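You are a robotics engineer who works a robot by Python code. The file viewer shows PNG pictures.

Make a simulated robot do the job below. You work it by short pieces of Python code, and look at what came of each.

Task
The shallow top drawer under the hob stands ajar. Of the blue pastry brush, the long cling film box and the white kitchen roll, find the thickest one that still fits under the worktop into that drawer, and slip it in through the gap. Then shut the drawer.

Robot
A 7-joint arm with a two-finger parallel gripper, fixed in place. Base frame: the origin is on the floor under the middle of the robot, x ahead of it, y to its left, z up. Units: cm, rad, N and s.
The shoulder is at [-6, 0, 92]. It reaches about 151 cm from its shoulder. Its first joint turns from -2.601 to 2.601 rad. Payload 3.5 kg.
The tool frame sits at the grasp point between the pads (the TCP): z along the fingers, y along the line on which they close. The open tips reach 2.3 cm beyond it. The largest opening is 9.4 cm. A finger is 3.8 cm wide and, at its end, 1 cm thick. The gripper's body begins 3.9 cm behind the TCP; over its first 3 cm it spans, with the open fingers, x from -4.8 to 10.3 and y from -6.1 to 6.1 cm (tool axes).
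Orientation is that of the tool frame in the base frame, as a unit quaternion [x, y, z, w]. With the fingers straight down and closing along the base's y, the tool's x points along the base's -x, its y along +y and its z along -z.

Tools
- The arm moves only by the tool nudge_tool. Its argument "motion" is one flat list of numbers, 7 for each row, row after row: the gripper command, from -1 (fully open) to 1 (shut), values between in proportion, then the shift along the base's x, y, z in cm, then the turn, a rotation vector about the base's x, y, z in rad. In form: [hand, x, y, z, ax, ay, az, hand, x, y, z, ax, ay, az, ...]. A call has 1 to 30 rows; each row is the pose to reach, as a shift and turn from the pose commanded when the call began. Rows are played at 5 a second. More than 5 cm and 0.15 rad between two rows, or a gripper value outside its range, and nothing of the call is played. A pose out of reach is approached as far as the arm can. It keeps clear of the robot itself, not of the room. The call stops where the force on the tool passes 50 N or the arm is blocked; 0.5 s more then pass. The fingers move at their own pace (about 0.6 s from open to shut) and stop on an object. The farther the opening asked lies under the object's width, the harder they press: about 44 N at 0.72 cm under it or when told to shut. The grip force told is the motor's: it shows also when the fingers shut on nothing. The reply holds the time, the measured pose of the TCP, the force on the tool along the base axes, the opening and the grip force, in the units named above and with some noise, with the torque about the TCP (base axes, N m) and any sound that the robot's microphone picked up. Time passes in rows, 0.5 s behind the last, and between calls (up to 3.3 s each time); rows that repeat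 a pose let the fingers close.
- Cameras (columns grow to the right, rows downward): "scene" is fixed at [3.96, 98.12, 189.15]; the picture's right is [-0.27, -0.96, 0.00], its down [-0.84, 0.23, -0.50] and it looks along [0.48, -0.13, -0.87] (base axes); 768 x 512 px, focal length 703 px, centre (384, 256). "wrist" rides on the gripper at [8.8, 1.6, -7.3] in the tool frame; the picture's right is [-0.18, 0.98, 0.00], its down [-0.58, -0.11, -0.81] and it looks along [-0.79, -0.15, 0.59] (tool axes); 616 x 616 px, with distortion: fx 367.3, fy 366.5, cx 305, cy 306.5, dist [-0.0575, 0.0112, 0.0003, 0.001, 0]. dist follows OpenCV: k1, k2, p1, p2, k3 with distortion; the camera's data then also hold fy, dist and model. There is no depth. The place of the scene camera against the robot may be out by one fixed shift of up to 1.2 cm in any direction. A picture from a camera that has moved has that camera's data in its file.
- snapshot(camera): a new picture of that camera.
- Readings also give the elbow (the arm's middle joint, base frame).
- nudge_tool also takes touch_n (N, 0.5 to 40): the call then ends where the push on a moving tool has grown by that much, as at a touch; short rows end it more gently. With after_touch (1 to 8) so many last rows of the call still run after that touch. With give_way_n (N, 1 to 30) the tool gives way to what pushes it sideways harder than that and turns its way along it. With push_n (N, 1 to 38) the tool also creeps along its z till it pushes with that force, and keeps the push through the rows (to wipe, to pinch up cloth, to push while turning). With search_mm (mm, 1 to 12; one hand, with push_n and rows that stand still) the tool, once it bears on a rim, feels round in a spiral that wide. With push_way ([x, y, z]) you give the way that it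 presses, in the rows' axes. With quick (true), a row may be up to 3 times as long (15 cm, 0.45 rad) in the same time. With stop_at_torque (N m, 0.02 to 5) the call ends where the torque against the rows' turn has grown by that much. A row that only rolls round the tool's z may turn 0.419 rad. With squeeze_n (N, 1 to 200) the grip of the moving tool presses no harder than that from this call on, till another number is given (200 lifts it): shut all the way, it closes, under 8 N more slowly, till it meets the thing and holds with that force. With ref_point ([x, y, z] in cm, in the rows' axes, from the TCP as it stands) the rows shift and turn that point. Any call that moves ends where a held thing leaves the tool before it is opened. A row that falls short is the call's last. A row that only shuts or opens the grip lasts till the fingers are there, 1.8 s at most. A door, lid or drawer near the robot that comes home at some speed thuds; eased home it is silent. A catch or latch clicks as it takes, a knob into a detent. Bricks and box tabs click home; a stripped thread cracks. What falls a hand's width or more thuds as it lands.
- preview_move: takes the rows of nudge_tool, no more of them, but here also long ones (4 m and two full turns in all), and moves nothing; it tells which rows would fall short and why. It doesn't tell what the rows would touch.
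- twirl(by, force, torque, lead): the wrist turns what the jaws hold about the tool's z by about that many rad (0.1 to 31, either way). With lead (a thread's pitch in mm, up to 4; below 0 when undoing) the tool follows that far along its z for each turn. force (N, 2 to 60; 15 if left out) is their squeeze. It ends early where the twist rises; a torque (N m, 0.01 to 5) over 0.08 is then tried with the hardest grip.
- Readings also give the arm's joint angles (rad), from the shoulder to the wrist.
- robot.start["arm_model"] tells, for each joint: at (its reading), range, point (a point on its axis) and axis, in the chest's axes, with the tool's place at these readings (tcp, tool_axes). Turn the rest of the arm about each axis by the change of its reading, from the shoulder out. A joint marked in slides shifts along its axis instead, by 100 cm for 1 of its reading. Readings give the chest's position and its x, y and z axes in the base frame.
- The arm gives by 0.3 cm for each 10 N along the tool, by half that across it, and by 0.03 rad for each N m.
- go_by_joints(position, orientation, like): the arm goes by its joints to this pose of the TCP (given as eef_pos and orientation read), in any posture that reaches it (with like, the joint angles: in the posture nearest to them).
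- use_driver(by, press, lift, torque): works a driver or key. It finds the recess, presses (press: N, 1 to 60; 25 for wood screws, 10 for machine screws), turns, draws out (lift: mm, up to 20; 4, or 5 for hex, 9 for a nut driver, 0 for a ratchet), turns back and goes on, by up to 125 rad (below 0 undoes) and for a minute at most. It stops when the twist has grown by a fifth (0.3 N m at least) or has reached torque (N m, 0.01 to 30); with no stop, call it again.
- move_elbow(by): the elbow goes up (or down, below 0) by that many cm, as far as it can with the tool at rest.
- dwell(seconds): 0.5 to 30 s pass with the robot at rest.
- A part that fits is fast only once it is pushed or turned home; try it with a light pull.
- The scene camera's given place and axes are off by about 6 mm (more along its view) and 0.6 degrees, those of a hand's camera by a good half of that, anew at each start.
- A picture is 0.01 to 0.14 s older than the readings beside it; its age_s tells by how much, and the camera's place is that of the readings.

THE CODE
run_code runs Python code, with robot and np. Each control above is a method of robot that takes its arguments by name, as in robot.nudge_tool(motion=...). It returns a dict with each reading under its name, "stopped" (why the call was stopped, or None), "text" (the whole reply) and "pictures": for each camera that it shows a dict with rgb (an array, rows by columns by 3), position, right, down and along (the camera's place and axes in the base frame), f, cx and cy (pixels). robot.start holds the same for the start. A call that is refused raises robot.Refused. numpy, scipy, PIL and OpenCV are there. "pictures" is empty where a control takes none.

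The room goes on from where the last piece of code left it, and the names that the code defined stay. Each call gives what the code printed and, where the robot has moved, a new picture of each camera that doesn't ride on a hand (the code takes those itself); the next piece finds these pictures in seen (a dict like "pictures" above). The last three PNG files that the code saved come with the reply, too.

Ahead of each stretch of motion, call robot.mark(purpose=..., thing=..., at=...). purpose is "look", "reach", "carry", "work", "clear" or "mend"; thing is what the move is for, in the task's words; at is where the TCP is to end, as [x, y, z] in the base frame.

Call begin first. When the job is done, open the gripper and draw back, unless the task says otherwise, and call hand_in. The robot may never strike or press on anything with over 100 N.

Request:
begin()

```text
The code runs in /workdir/runs/start0.
t: 0.0
eef_pos: [64.79, 64.63, 114.44]
orientation: [-0.001, 1.0, 0.0, 0.0]
wrist_force: [0.3, 0.4, 0.2]
ft_torque: [-0.02, 0.01, 0.02]
grip_width: 9.39
grip_force: 0.0
joint angles: [-0.738, 1.963, 0.206, 0.291, 0.0, -1.963, 0.738]
elbow: [58.02, 58.03, 127.92]
chest position: [-6.02, 0.16, 91.87]
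chest axes: [[1.0, 0.0004, 0.0003], [-0.0004, 1.0, -0.0013], [-0.0003, 0.0013, 1.0]]
at 0 s; pictures: scene
```

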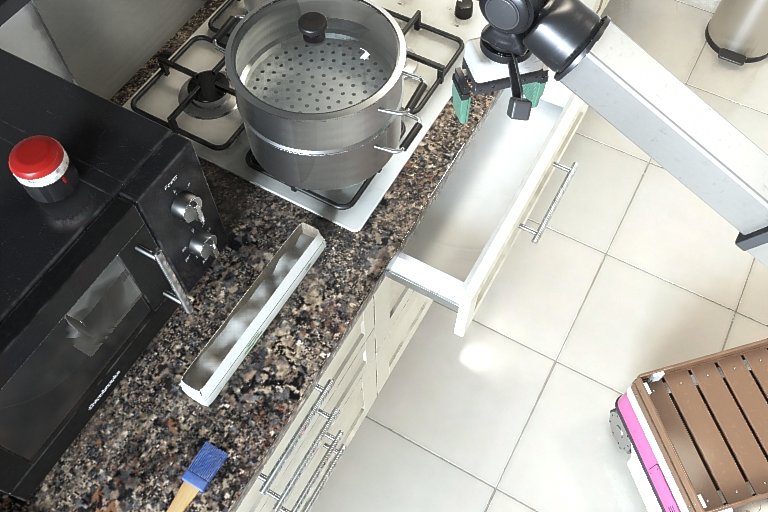

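```python
from PIL import Image
import cv2
print(robot.start.keys())
print(robot.start['arm_model'])
s=robot.snapshot(camera='scene'); w=robot.snapshot(camera='wrist')
print(s['text']); 
S0=s['pictures']['scene']; W0=w['pictures']['wrist']
for p in (S0,W0): print({k:v for k,v in p.items() if k!='rgb'})
Image.fromarray(S0['rgb']).resize((1536,1024),Image.LANCZOS).save('s0.png')
Image.fromarray(W0['rgb']).resize((1232,1232),Image.LANCZOS).save('w0.png')
```

```text
dict_keys(['stopped', 'text', 't', 'eef_pos', 'orientation', 'wrist_force', 'ft_torque', 'grip_width', 'grip_force', 'joint angles', 'elbow', 'chest position', 'chest axes', 'pictures', 'arm_model'])
{'at': [-0.73862, 1.96384, 0.20595, 0.29077, 0.00017, -1.96367, 0.7381], 'range': [[-2.56563, 2.56563], [0.66323, 2.40855], [0.0, 0.40143], [0.0, 0.40143], [-2.86234, 2.86234], [-2.00713, 2.00713], [-3.00197, 3.00197]], 'point': [[0.02, -0.1, -12.91], [0.02, -0.12, 0.09], [42.78, 38.78, 24.1], [64.01, 58.09, 36.02], [64.01, 58.09, 36.02], [70.84, 64.3, 39.86], [70.84, 64.31, 33.36]], 'axis': [[-0.0003, 0.0013, -1.0], [0.6732, -0.7394, -0.0011], [0.6831, 0.6214, 0.3836], [0.6831, 0.6214, 0.3836], [0.6831, 0.6214, 0.3836], [0.6733, -0.7394, -0.0012], [-0.0002, 0.0015, -1.0]], 'slides': [False, False, True, True, False, False, False], 'tcp': [70.84, 64.33, 22.66], 'tool_axes': [[-1.0, -0.0005, 0.0002], [-0.0005, 1.0, 0.0015], [-0.0002, 0.0015, -1.0]]}
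taken
{'position': array([  3.96,  98.12, 189.15]), 'right': array([-0.2706, -0.9627,  0.    ]), 'down': array([-0.8355,  0.2349, -0.4967]), 'along': array([ 0.4782, -0.1344, -0.8679]), 'f': 703.4, 'cx': 384.0, 'cy': 256.0, 'age_s': 0.03}
{'position': array([ 55.92,  66.2 , 121.56]), 'right': array([ 1.841e-01,  9.829e-01, -9.000e-04]), 'down': array([ 0.5813, -0.1081,  0.8064]), 'along': array([ 0.7926, -0.149 , -0.5914]), 'f': 367.3, 'cx': 305.0, 'cy': 306.5, 'fy': 366.5, 'dist': array([-0.0575,  0.0112,  0.0003,  0.001 ,  0.    ]), 'model': 'radial', 'age_s': 0.036}
at 0 s; pictures: s0.png, w0.png
```

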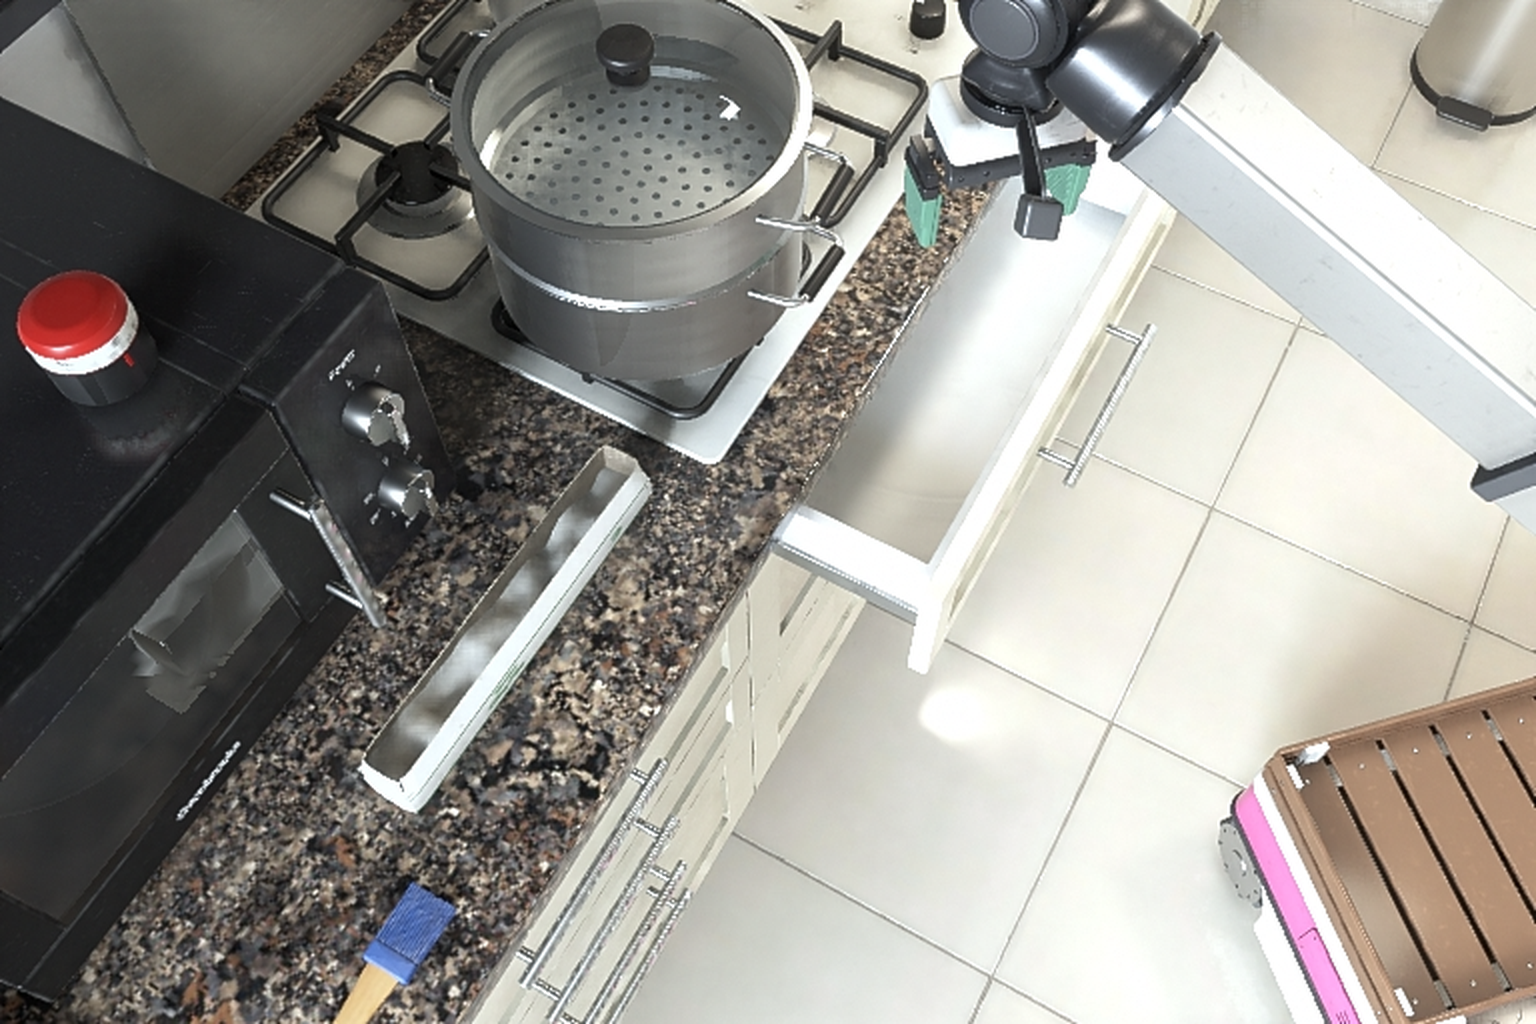

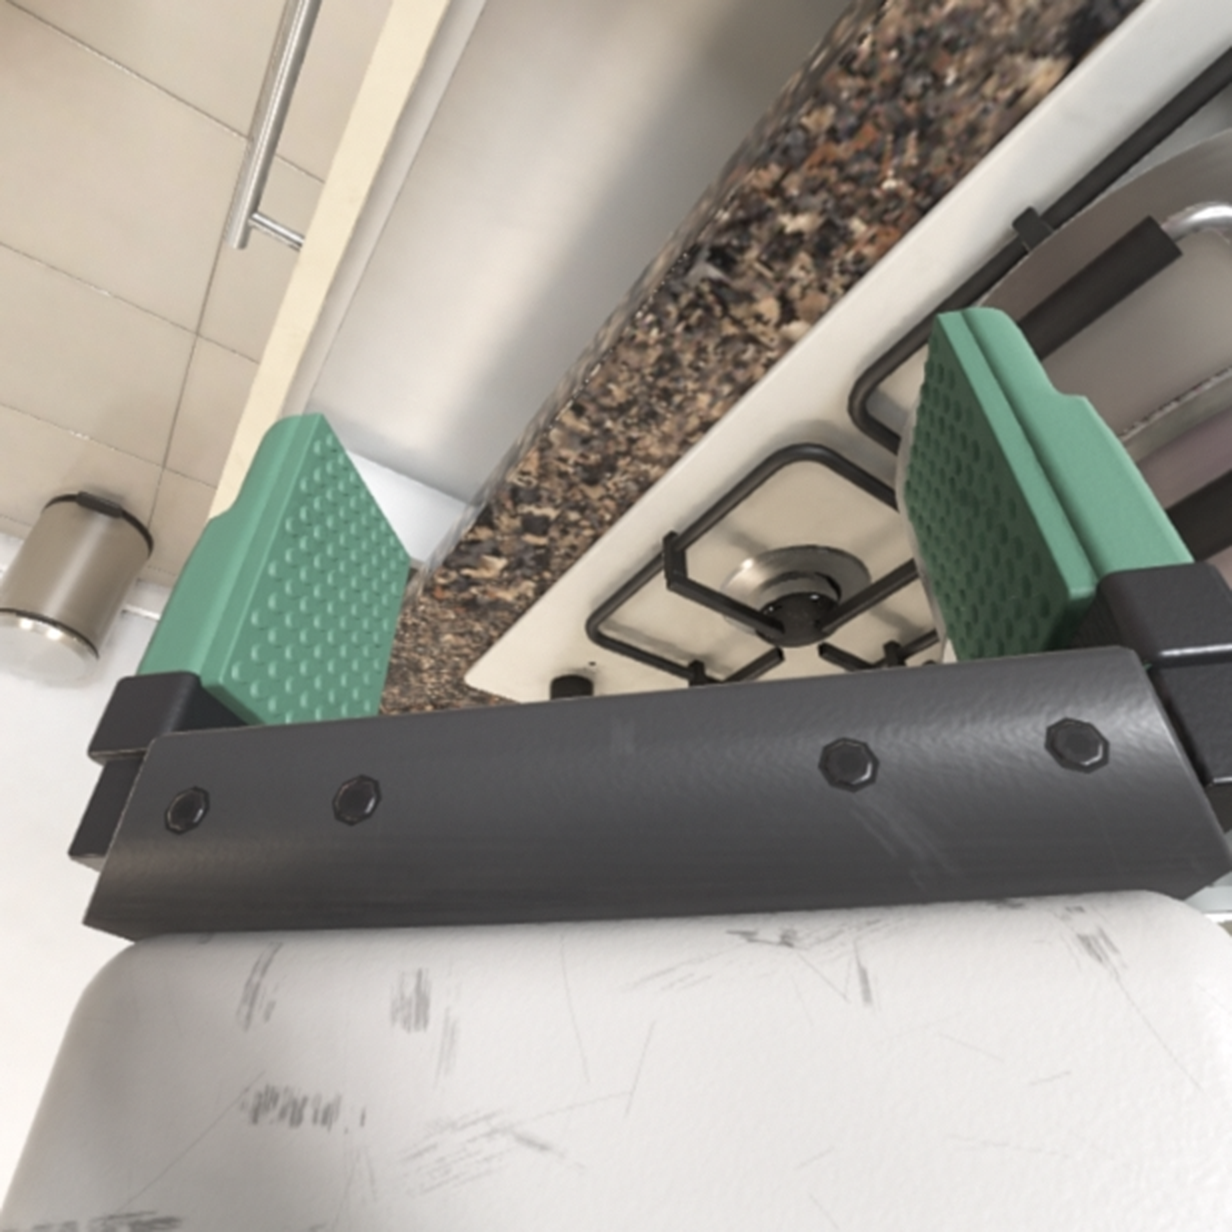

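```python
from scipy.spatial.transform import Rotation as Rot
np.set_printoptions(precision=2,suppress=True)
def ray(P,u,v):
    if 'dist' in P:
        K=np.array([[P['f'],0,P['cx']],[0,P['fy'],P['cy']],[0,0,1]])
        x,y=cv2.undistortPoints(np.array([[[u,v]]],float),K,np.array(P['dist']))[0,0]
    else: x,y=(u-P['cx'])/P['f'],(v-P['cy'])/P['f']
    d=P['right']*x+P['down']*y+P['along']; return np.array(P['position']),d/np.linalg.norm(d)
def atz(P,u,v,z):
    o,d=ray(P,u,v); return o+d*(z-o[2])/d[2]
def proj(P,X):
    d=np.array(X,float)-P['position']; c=np.array([d@P['right'],d@P['down'],d@P['along']])
    if 'dist' in P:
        K=np.array([[P['f'],0,P['cx']],[0,P['fy'],P['cy']],[0,0,1]])
        return cv2.projectPoints(c[None],np.zeros(3),np.zeros(3),K,np.array(P['dist']))[0][0,0]
    return np.array([P['cx']+P['f']*c[0]/c[2],P['cy']+P['f']*c[1]/c[2]])
def tri(*obs):
    A=np.zeros((3,3));b=np.zeros(3);R=[ray(*o) for o in obs]
    for o,d in R:
        M=np.eye(3)-np.outer(d,d);A+=M;b+=M@o
    X=np.linalg.solve(A,b)
    return X,[round(float(np.linalg.norm(np.cross(X-o,d))),2) for o,d in R]
def crop(P,x0,y0,x1,y1,k,name,step=20):
    im=cv2.resize(P['rgb'][y0:y1,x0:x1],None,fx=k,fy=k,interpolation=cv2.INTER_CUBIC).copy()
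    for x in range((x0//step+1)*step,x1,step):
        X=int((x-x0+.5)*k);cv2.line(im,(X,0),(X,8),(255,0,0),1);cv2.putText(im,str(x),(X-12,20),0,.4,(255,0,0),1)
    for y in range((y0//step+1)*step,y1,step):
        Y=int((y-y0+.5)*k);cv2.line(im,(0,Y),(8,Y),(255,0,0),1);cv2.putText(im,str(y),(10,Y+4),0,.4,(255,0,0),1)
    Image.fromarray(im).save(name)
print(tri((S0,575.5,163),(W0,118.5,122)))
print(tri((S0,463.5,3),(W0,286,345)))
crop(S0,360,80,620,350,5,'a.png')
crop(S0,160,200,350,420,6,'b.png')
crop(W0,80,0,380,330,4,'c.png')
```

```text
(array([70.68, 43.15, 84.58]), [0.69, 0.69])
(array([113.71,  50.88,  87.45]), [1.02, 1.02])
at 0 s; pictures: a.png, b.png, c.png
```

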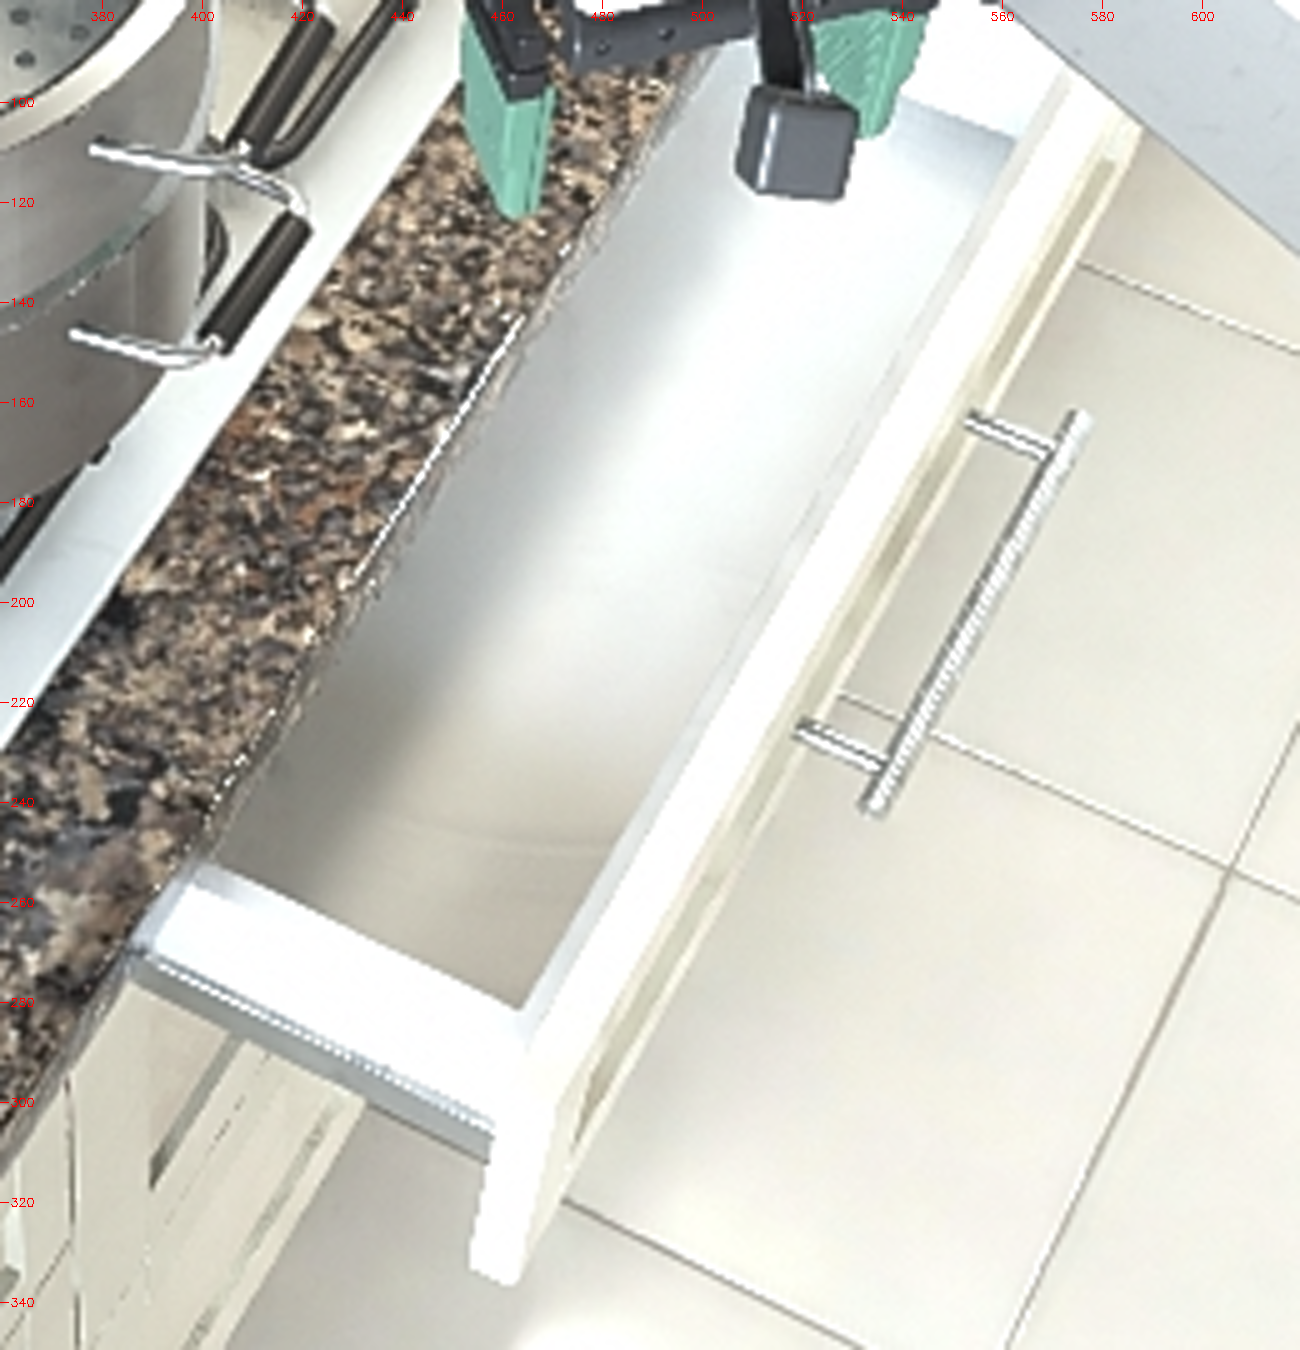

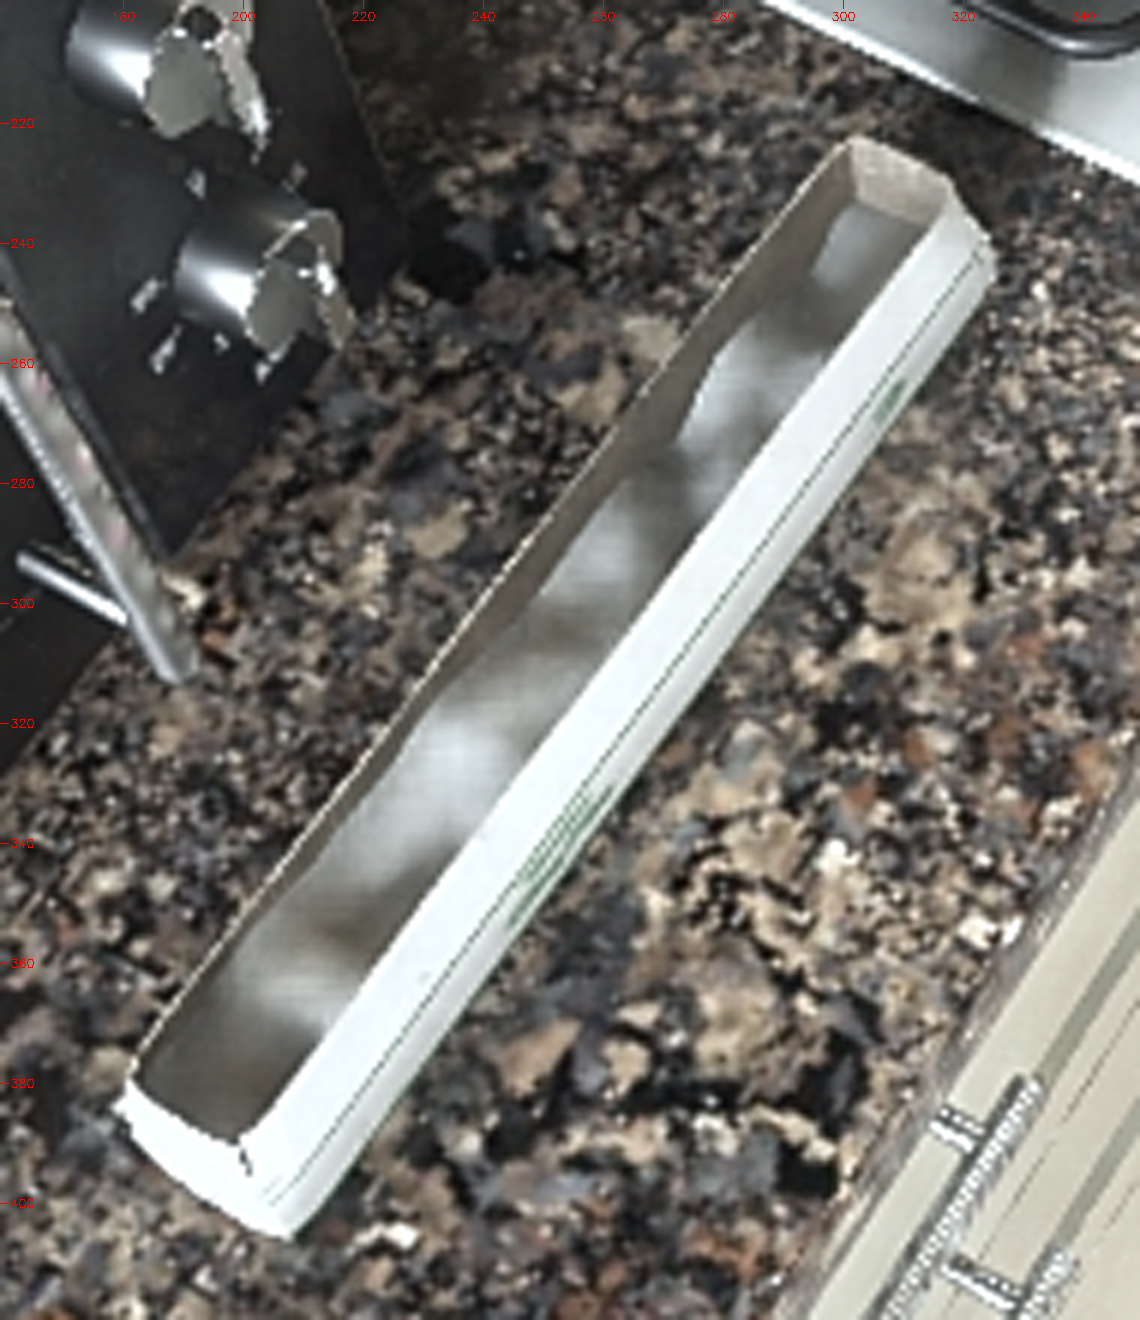

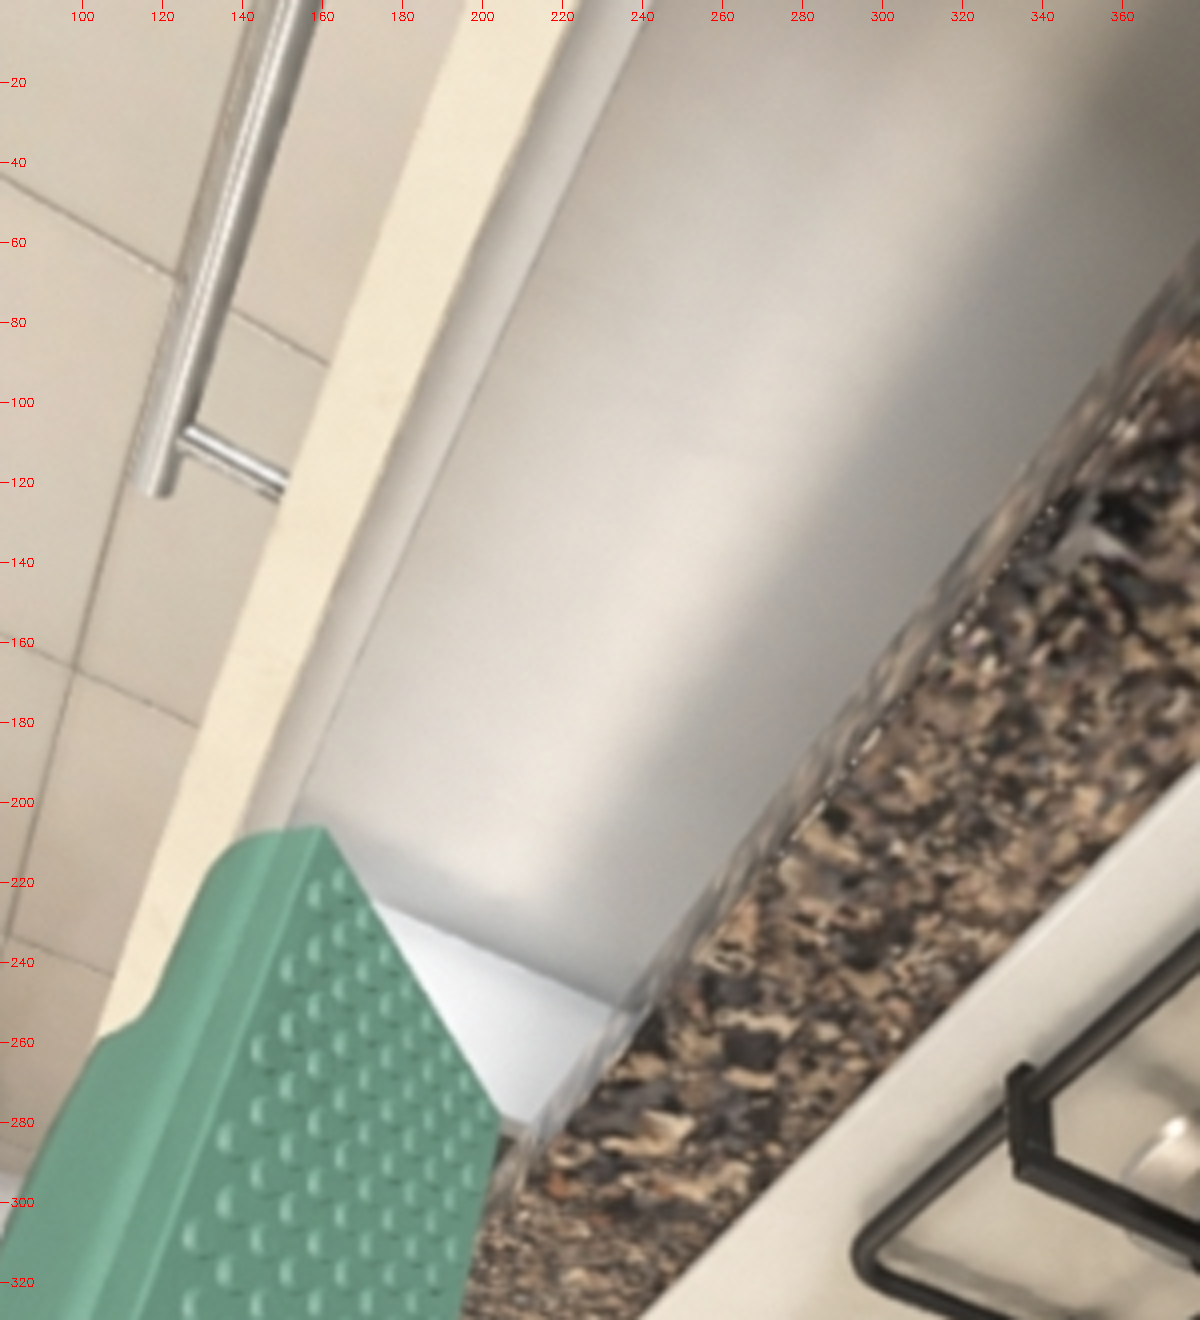

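```python
for z in (88,90,92):
    print('z',z)
    a=atz(S0,499,92,z);b=atz(S0,236,505,z);print('edge',a,b,np.degrees(np.arctan2(*(a-b)[[1,0]])))
    a=atz(W0,372,95,z);b=atz(W0,272,218,z);print('edgeW',a,b,np.degrees(np.arctan2(*(b-a)[[1,0]])))
    print('hob',atz(S0,357,231,z),atz(S0,450,95,z),atz(W0,379,190,z),atz(W0,238,329,z),atz(W0,233,340,z))
    for n,p in dict(fl=(301.5,223),fr=(318,230),nl=(180,382),nr=(200,391)).items(): print(n,atz(S0,*p,z+5))
    print('bot',atz(S0,208,405,z),atz(S0,325,245,z))
    print('front',atz(S0,459,306,z-3),atz(S0,573,95,z-3),atz(W0,224,0,z-3),atz(W0,140,207,z-3))
    print('brush',atz(S0,205,465,z))
print('handle',atz(S0,575.5,163,83),atz(S0,534,241,83))
```

```text
z 88
edge [88.52 51.51 88.  ] [ 27.16 112.78  88.  ] -44.95746977175798
edgeW [71.16 69.26 88.  ] [83.   57.18 88.  ] -45.57022952032979
hob [65.62 85.53 88.  ] [90.34 60.77 88.  ] [81.34 69.56 88.  ] [105.16  45.42  88.  ] [108.45  43.35  88.  ]
fl [66.47 94.42 93.  ]
fr [64.45 92.15 93.  ]
nl [ 44.86 116.9   93.  ]
nr [ 42.75 114.34  93.  ]
bot [ 42.31 114.36  88.  ] [64.4  91.38 88.  ]
front [48.93 72.71 85.  ] [86.36 36.42 85.  ] [62.8  58.25 85.  ] [80.54 40.66 85.  ]
brush [ 33.72 116.09  88.  ]
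z 90
edge [86.85 52.43 90.  ] [ 26.7  112.49  90.  ] -44.95746977175798
edgeW [70.25 69.08 90.  ] [81.39 57.72 90.  ] -45.57022952032983
hob [64.4  85.78 90.  ] [88.63 61.51 90.  ] [79.82 69.36 90.  ] [102.23  46.65  90.  ] [105.32  44.71  90.  ]
fl [65.17 94.5  95.  ]
fr [63.19 92.27 95.  ]
nl [ 44.01 116.51  95.  ]
nr [ 41.95 114.    95.  ]
bot [ 41.55 114.04  90.  ] [63.21 91.51 90.  ]
front [48.06 73.2  87.  ] [84.78 37.6  87.  ] [62.42 58.68 87.  ] [79.19 42.06 87.  ]
brush [ 33.14 115.73  90.  ]
z 92
edge [85.18 53.35 92.  ] [ 26.24 112.2   92.  ] -44.95746977175798
edgeW [69.34 68.9  92.  ] [79.78 58.25 92.  ] -45.570229520329825
hob [63.18 86.03 92.  ] [86.92 62.25 92.  ] [78.31 69.16 92.  ] [99.29 47.89 92.  ] [102.19  46.07  92.  ]
fl [63.87 94.57 97.  ]
fr [61.93 92.4  97.  ]
nl [ 43.16 116.12  97.  ]
nr [ 41.14 113.67  97.  ]
bot [ 40.79 113.72  92.  ] [62.01 91.65 92.  ]
front [47.2  73.69 89.  ] [83.2  38.79 89.  ] [62.04 59.12 89.  ] [77.85 43.45 89.  ]
brush [ 32.55 115.38  92.  ]
handle [72.1  41.55 83.  ] [58.23 55.44 83.  ]
at 0 s; pictures: none, as the robot has not moved
```

```python
U=np.array([1,-1,0])/2**.5; N=np.array([1,1,0])/2**.5; Z=np.array([0,0,1.])
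B=np.stack([U,N,Z],1)
def C(X): return B.T@np.array(X,float)
def Wd(c): return B@np.array(c,float)
R0=Rot.from_quat([0,1,0,0])
cmd={'p':np.array(robot.start['eef_pos'],float),'R':Rot.from_quat(robot.start['orientation']),'g':-1.}
def gval(w): return float(np.clip(1-2*w/9.4,-1,1))
from scipy.interpolate import PchipInterpolator
def plan(wps,v=3.5,w=0.11,ease=True):
    # wps: list of (p,R,g)
    K=[np.r_[cmd['g'],np.zeros(6)]]
    for p,R,g in wps: K.append(np.r_[g,np.array(p)-cmd['p'],(R*cmd['R'].inv()).as_rotvec()])
    K=np.array(K); d=np.diff(K,axis=0)
    s=np.r_[0,np.cumsum(np.maximum(np.maximum(np.linalg.norm(d[:,1:4],axis=1)/v,np.linalg.norm(d[:,4:],axis=1)/w),1e-3))]
    f=PchipInterpolator(s,K)
    n=max(2,int(np.ceil(s[-1]))+(2 if ease else 0))
    while True:
        sp=np.ones(n)
        if ease and n>=4: sp[0]=sp[-1]=.35; sp[1]=sp[-2]=.75
        rows=f(np.cumsum(sp)/sp.sum()*s[-1]); rows[:,0]=np.clip(rows[:,0],-1,1)
        dd=np.diff(np.vstack([K[0],rows]),axis=0)
        if np.linalg.norm(dd[:,1:4],axis=1).max()<4.8 and np.linalg.norm(dd[:,4:],axis=1).max()<.145: return rows
        n+=1
def show(r):
    print('stop',r['stopped'],'C',C(r['eef_pos']),'F',r['wrist_force'],'T',r['ft_torque'],'w',r['grip_width'],r['grip_force'],'q',r['joint angles'])
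def go(wps,v=3.5,w=0.11,ease=True,**kw):
    rows=plan(wps,v,w,ease); assert len(rows)<=30,len(rows)
    r=robot.nudge_tool(motion=[float(x) for x in rows.ravel()],**kw)
    if r['stopped']:
        cmd.update(p=np.array(r['eef_pos'],float),R=Rot.from_quat(r['orientation']),g=wps[-1][2]); print(r['text'])
    else: cmd.update(p=np.array(wps[-1][0],float),R=wps[-1][1],g=wps[-1][2])
    show(r); return r
def prev(wps,**kw):
    rows=plan(wps,**kw); print(len(rows),robot.preview_move(motion=[float(x) for x in rows.ravel()])['text'])
def ori(yaw,pitch=0,roll=0):
    return Rot.from_euler('z',yaw,degrees=True)*Rot.from_euler('x',roll,degrees=True)*Rot.from_euler('y',-pitch,degrees=True)*R0
def snap(c='wrist'): return robot.snapshot(camera=c)['pictures'][c]
print(C(atz(W0,195,355,90)),C(atz(W0,250,350,90)))
print('mw handle',[C(atz(S0,189,311,z)) for z in (94,97,100)],[C(atz(S0,158,255,z)) for z in (108,112,116)])
print('mw base',C(atz(S0,27,500,91)),C(atz(S0,228,245,91)))
t=(Wd([-15,91.5,117]),ori(-15,20),-1)
print(t[1].as_matrix())
prev([t])
```

```text
[ 51.52 102.71  90.  ] [ 44.25 109.99  90.  ]
mw handle [array([-41.57, 119.58,  94.  ]), array([-42.36, 118.08,  97.  ]), array([-43.15, 116.59, 100.  ])] [array([-40.66, 121.21, 108.  ]), array([-41.94, 118.79, 112.  ]), array([-43.21, 116.37, 116.  ])]
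mw base [-73.92 122.98  91.  ] [-28.19 122.75  91.  ]
[[-0.91  0.26  0.33]
 [ 0.24  0.97 -0.09]
 [-0.34  0.   -0.94]]
7 every row is in reach
at 0 s; pictures: scene
```

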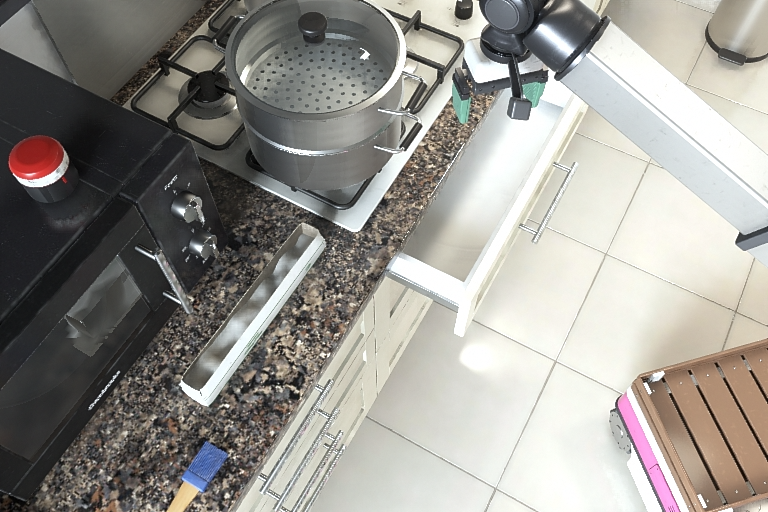

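```python
robot.mark(purpose='look',thing='white kitchen roll and the drawer, on the way to the cling film box',at=list(map(float,t[0])))
r=go([t])
W1=snap(); Image.fromarray(W1['rgb']).resize((1232,1232),Image.LANCZOS).save('w1.png')
```

```text
stop None C [-14.84  91.42 117.09] F [0.1, -0.4, -0.3] T [0.0, 0.01, 0.0] w 9.39 0.1 q [-0.951, 1.986, 0.202, 0.284, -0.335, -1.843, 1.101]
at 3 s; pictures: scene, w1.png
```

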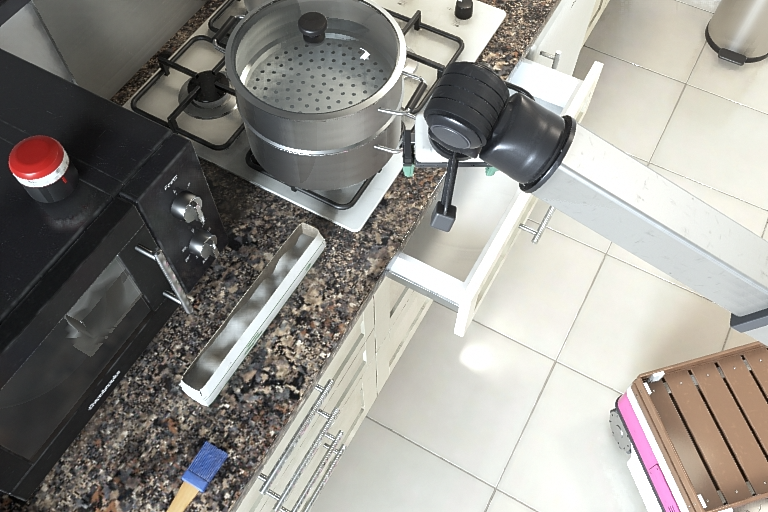

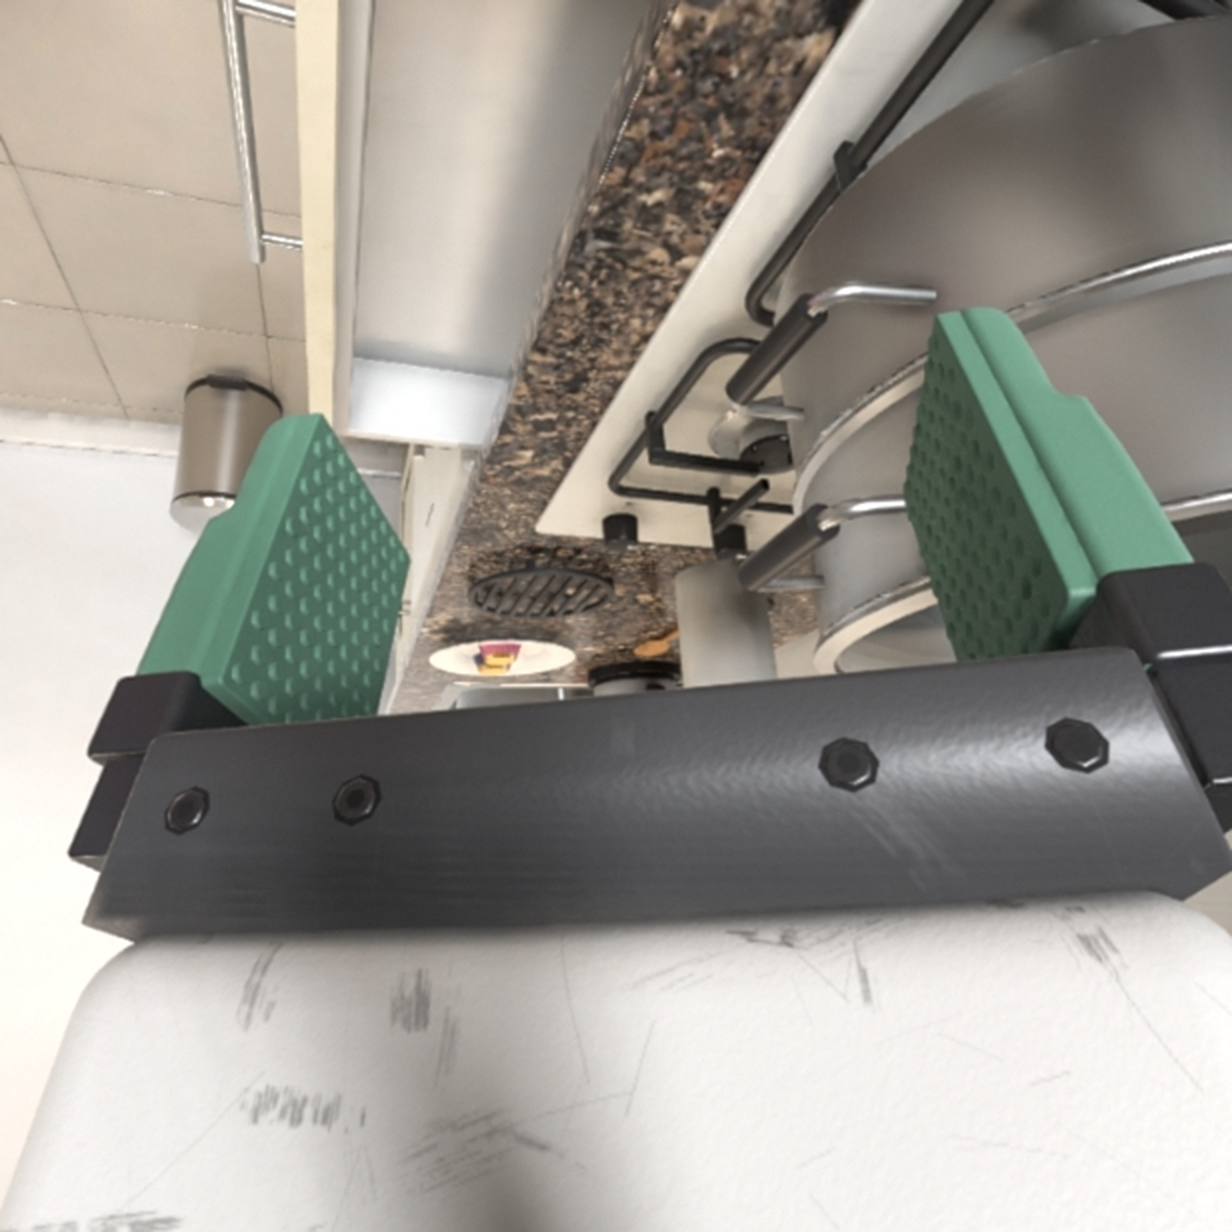

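```python
def avg(c,n=5):
    ps=[snap(c) for _ in range(n)]; P=dict(ps[0]); P['rgb']=np.mean([p['rgb'] for p in ps],0).round().astype(np.uint8)
    for k in ('position','right','down','along'): P[k]=np.mean([p[k] for p in ps],0)
    return P
W1=avg('wrist'); S1=avg('scene')
crop(W1,250,230,430,370,7,'a.png',10)
crop(W1,110,100,290,260,7,'b.png',10)
crop(S1,440,0,630,140,7,'c.png',10)
a=atz(W1,338,291,90);b=atz(W1,382,288,90);print(C(a),C(b),np.linalg.norm(a-b))
```

```text
[ 57.14 128.45  90.  ] [ 53.  139.3  90. ] 11.613676375062383
at 3 s; pictures: a.png, b.png, c.png
```

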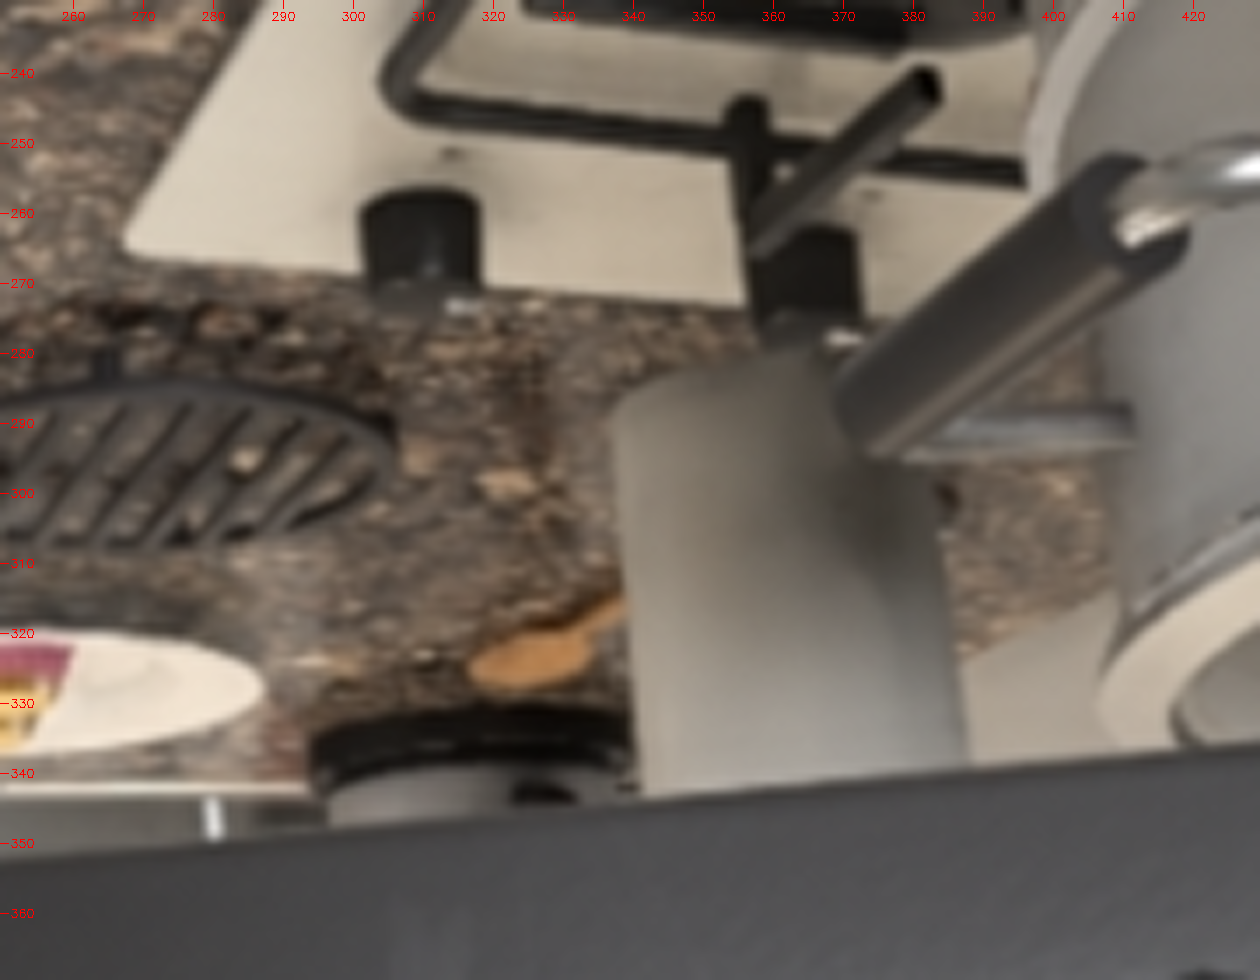

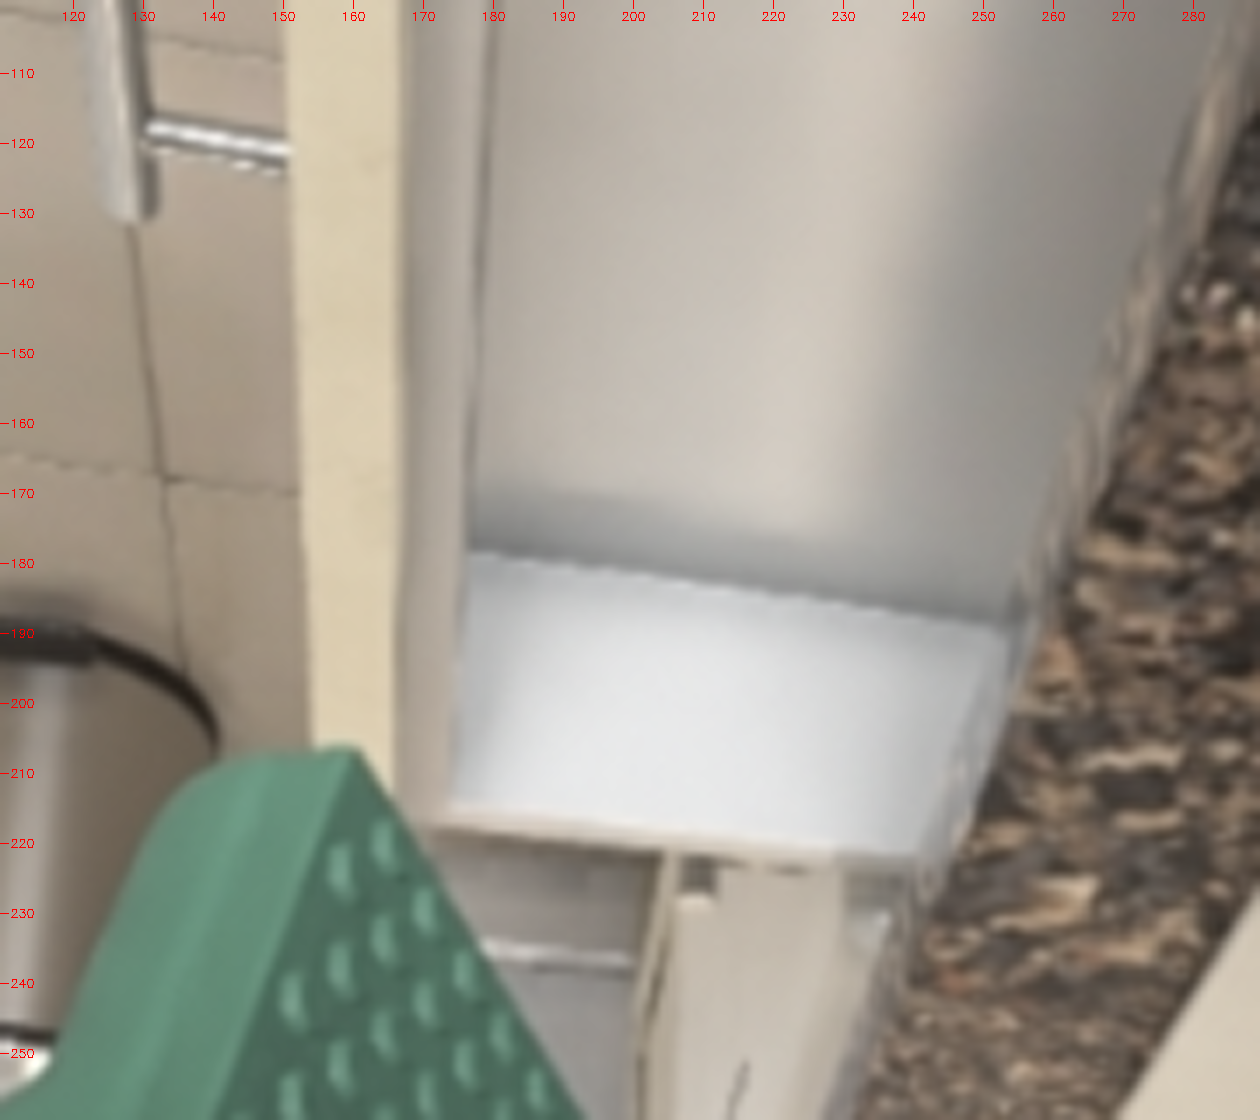

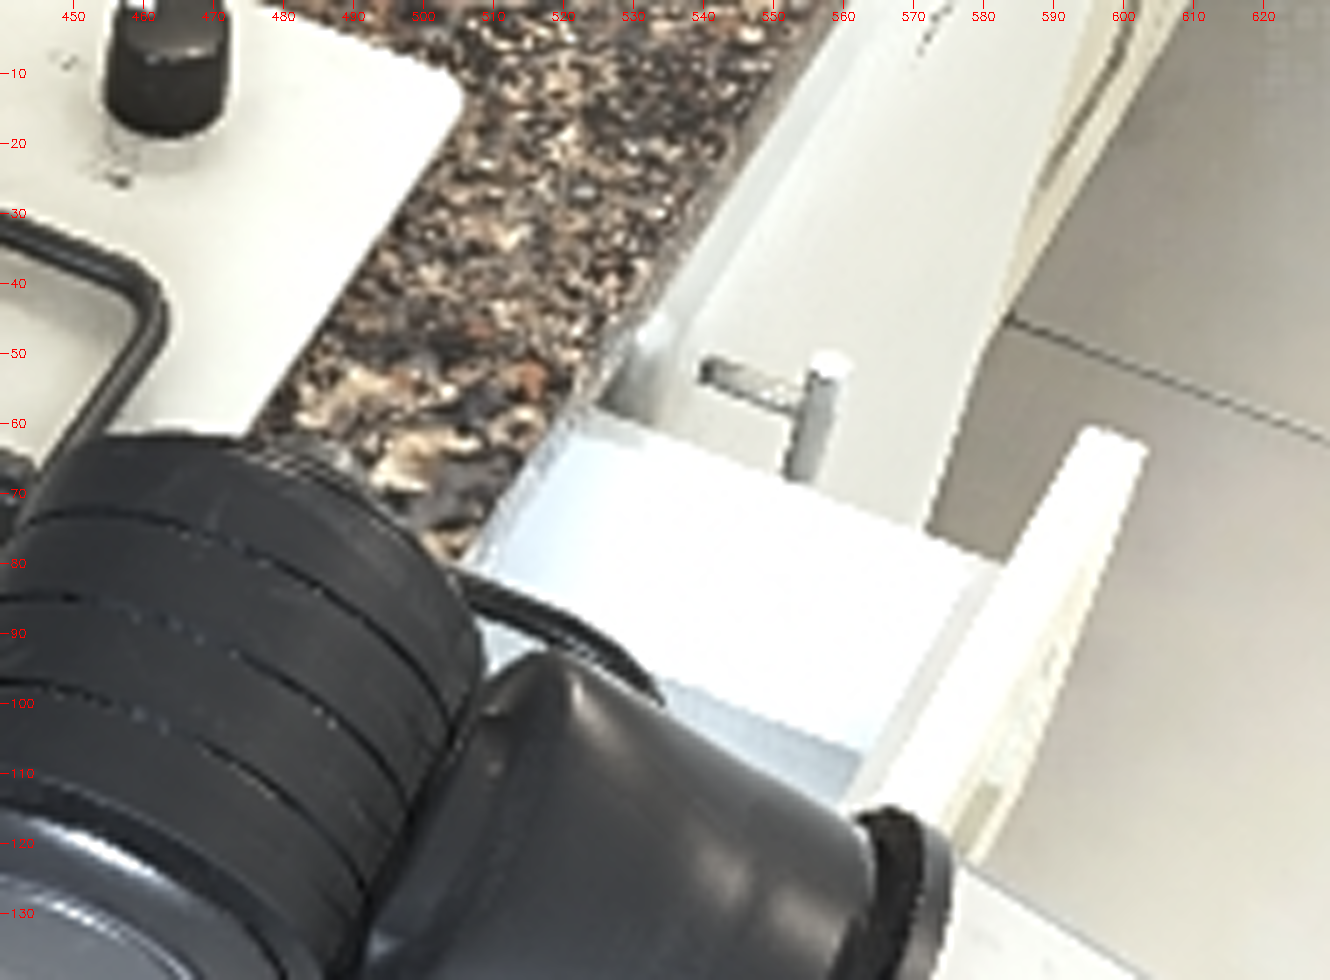

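```python
def rayC(P,u,v):
    o,d=ray(P,u,v);return C(o),C(d)
def at(P,u,v,ax,val):
    o,d=rayC(P,u,v);return o+d*(val-o[ax])/d[ax]
def T(*o):
    X,e=tri(*o);return C(X),e
print(C(W0['position']),C(W1['position']),C(S1['position']))
print('handle end',T((W0,118.5,122),(W1,128,129.5)),T((S0,575.5,163),(W0,118.5,122),(W1,128,129.5)))
print('hob corner',T((W0,232.5,340),(W1,267.5,264.5)),T((W0,232.5,340),(W1,267.5,264.5),(S1,505.5,12)))
print('dot',T((W0,296,332),(W1,314,251.5)),T((W0,296,332),(W1,314,251.5),(S1,457,25)))
for u in (33,35,37,39):
    print(u,'floor',at(W0,204,238,0,u),at(W1,177,178,0,u),at(W1,250,188.5,0,u),at(S1,550,102.5,0,u))
    print(u,'top',at(W0,208,278,0,u),at(W1,174,215,0,u),at(W1,235,222,0,u),at(S1,555,69,0,u))
# SIFT on worktop, rectified
def ortho(P,z,u0,u1,n0,n1,k=10):
    uu,nn=np.meshgrid(np.arange(u0,u1,1/k),np.arange(n1,n0,-1/k))
    X=uu[...,None]*U+nn[...,None]*N+z*Z-P['position']
    x=X@P['right']/(X@P['along']);y=X@P['down']/(X@P['along'])
    if 'dist' in P:
        k1,k2,p1,p2,_=P['dist'];r2=x*x+y*y;f=1+k1*r2+k2*r2*r2
        x,y=x*f+2*p1*x*y+p2*(r2+2*x*x),y*f+p1*(r2+2*y*y)+2*p2*x*y
    return cv2.remap(P['rgb'],(P['cx']+P['f']*x).astype('f4'),(P['cy']+P.get('fy',P['f'])*y).astype('f4'),cv2.INTER_CUBIC)
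for z in (88,89,90,91,92):
    a=cv2.cvtColor(ortho(W0,z,-3,15,99.5,104),cv2.COLOR_RGB2GRAY)
    out=[]
    for P in (W1,S0):
        b=cv2.cvtColor(ortho(P,z,-6,18,96.5,107),cv2.COLOR_RGB2GRAY)
        m=cv2.matchTemplate(b,a,cv2.TM_CCOEFF_NORMED);_,mx,_,l=cv2.minMaxLoc(m);out.append((round(mx,2),(l[0]-30)/10,-(l[1]-30)/10))
    print(z,out)
```

```text
[ -7.27  86.35 121.56] [-24.98  87.46 120.94] [-66.58  72.18 189.15]
handle end (array([21.24, 80.31, 80.96]), [0.02, 0.02]) (array([22.  , 80.32, 80.9 ]), [1.05, 0.6, 0.46])
hob corner (array([ 40.83, 105.23,  91.32]), [0.03, 0.03]) (array([ 45.18, 106.61,  89.14]), [0.52, 0.27, 0.28])
dot (array([ 32.81, 112.11,  91.52]), [0.04, 0.04]) (array([ 35.63, 113.36,  90.08]), [0.62, 0.04, 0.59])
33 floor [33.   95.36 80.61] [33.   87.26 79.55] [ 33.   100.3   79.62] [33.   90.31 83.2 ]
33 top [33.   97.22 87.68] [33.   87.1  87.01] [33.   97.46 87.09] [33.   91.22 91.88]
35 floor [35.   95.81 78.57] [35.   87.25 78.12] [ 35.   100.74  78.19] [35.   90.68 81.07]
35 top [35.   97.76 86.  ] [35.   87.08 85.84] [35.   97.8  85.92] [35.   91.6  89.93]
37 floor [37.   96.26 76.54] [37.   87.25 76.69] [ 37.   101.19  76.77] [37.   91.04 78.94]
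37 top [37.   98.3  84.32] [37.   87.07 84.67] [37.   98.15 84.75] [37.   91.98 87.98]
39 floor [39.   96.71 74.5 ] [39.   87.24 75.27] [ 39.   101.63  75.34] [39.   91.41 76.81]
39 top [39.   98.84 82.64] [39.   87.06 83.5 ] [39.   98.49 83.58] [39.   92.36 86.02]
88 [(0.97, 1.8, 0.1), (0.51, 3.0, 0.2)]
89 [(0.96, 1.2, 0.1), (0.69, 2.6, 0.4)]
90 [(0.97, 0.6, 0.2), (0.81, 2.2, 0.5)]
91 [(0.98, 0.0, 0.2), (0.8, 1.9, 0.7)]
92 [(0.98, -0.6, 0.2), (0.64, 1.5, 0.9)]
at 3 s; pictures: none, as the robot has not moved
```

```python
p0=np.array(robot.start['eef_pos']);Rs=Rot.from_quat(robot.start['orientation'])
for y in (5.2,-5.2): print('tip',proj(S0,p0+Rs.apply([0,y,2.3])))
print('cam',proj(S0,W0['position']))
WT=dict(W0);WT['position']=Rs.inv().apply(W0['position']-p0)
for k in ('right','down','along'):WT[k]=Rs.inv().apply(W0[k])
print(WT['position']);WT['position']=np.array([8.8,1.6,-7.3])
def atT(u,v,ax,val):
    o,d=ray(WT,u,v);return o+d*(val-o[ax])/d[ax]
print('L pad',atT(161,207,1,-4.7),atT(205,279,1,-4.7),atT(108,345,1,-4.7))
print('R pad',atT(468,157,1,4.7),atT(452,250,1,4.7),atT(535,298,1,4.7))
for z in (-3.5,-3.9,-4.3): print('rail',atT(77,368,2,z),atT(568,324,2,z))
for x in (1.5,2,2.5,3): print('rail top',atT(41,461,0,x),'body',atT(0,608,0,x),atT(40,495,0,x))
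crop(S0,440,20,570,135,9,'a.png',10)
crop(S1,110,160,250,330,7,'b.png',10)
for p,q in (((163,293),(182,303)),((137,247),(158,258))):
    a=at(S1,*p,1,122.3);print(a,at(S1,*q,2,a[2]))
```

```text
tip [460.02 120.51]
tip [528.56 105.28]
cam [517.54 117.09]
[ 8.87  1.59 -7.12]
L pad [ 1.92 -4.7   2.72] [-1.88 -4.7   2.69] [ 2.02 -4.7  -2.75]
R pad [3.   4.7  1.18] [-0.35  4.7   1.15] [ 3.    4.7  -3.35]
rail [ 2.3  -5.08 -3.5 ] [ 2.22  5.49 -3.5 ]
rail [ 2.98 -4.37 -3.9 ] [ 2.91  5.08 -3.9 ]
rail [ 3.67 -3.67 -4.3 ] [ 3.6   4.67 -4.3 ]
rail top [ 1.5  -5.91 -5.39] body [ 1.5  -5.59 -8.05] [ 1.5 -5.6 -6.1]
rail top [ 2.   -5.39 -5.52] body [ 2.   -5.09 -8.  ] [ 2.   -5.1  -6.19]
rail top [ 2.5  -4.88 -5.65] body [ 2.5  -4.6  -7.95] [ 2.5  -4.61 -6.27]
rail top [ 3.   -4.36 -5.78] body [ 3.   -4.11 -7.9 ] [ 3.   -4.12 -6.35]
[-42.31 122.3   98.59] [-42.25 118.93  98.59]
[-42.1  122.3  111.32] [-42.07 118.93 111.32]
at 3 s; pictures: a.png, b.png
```

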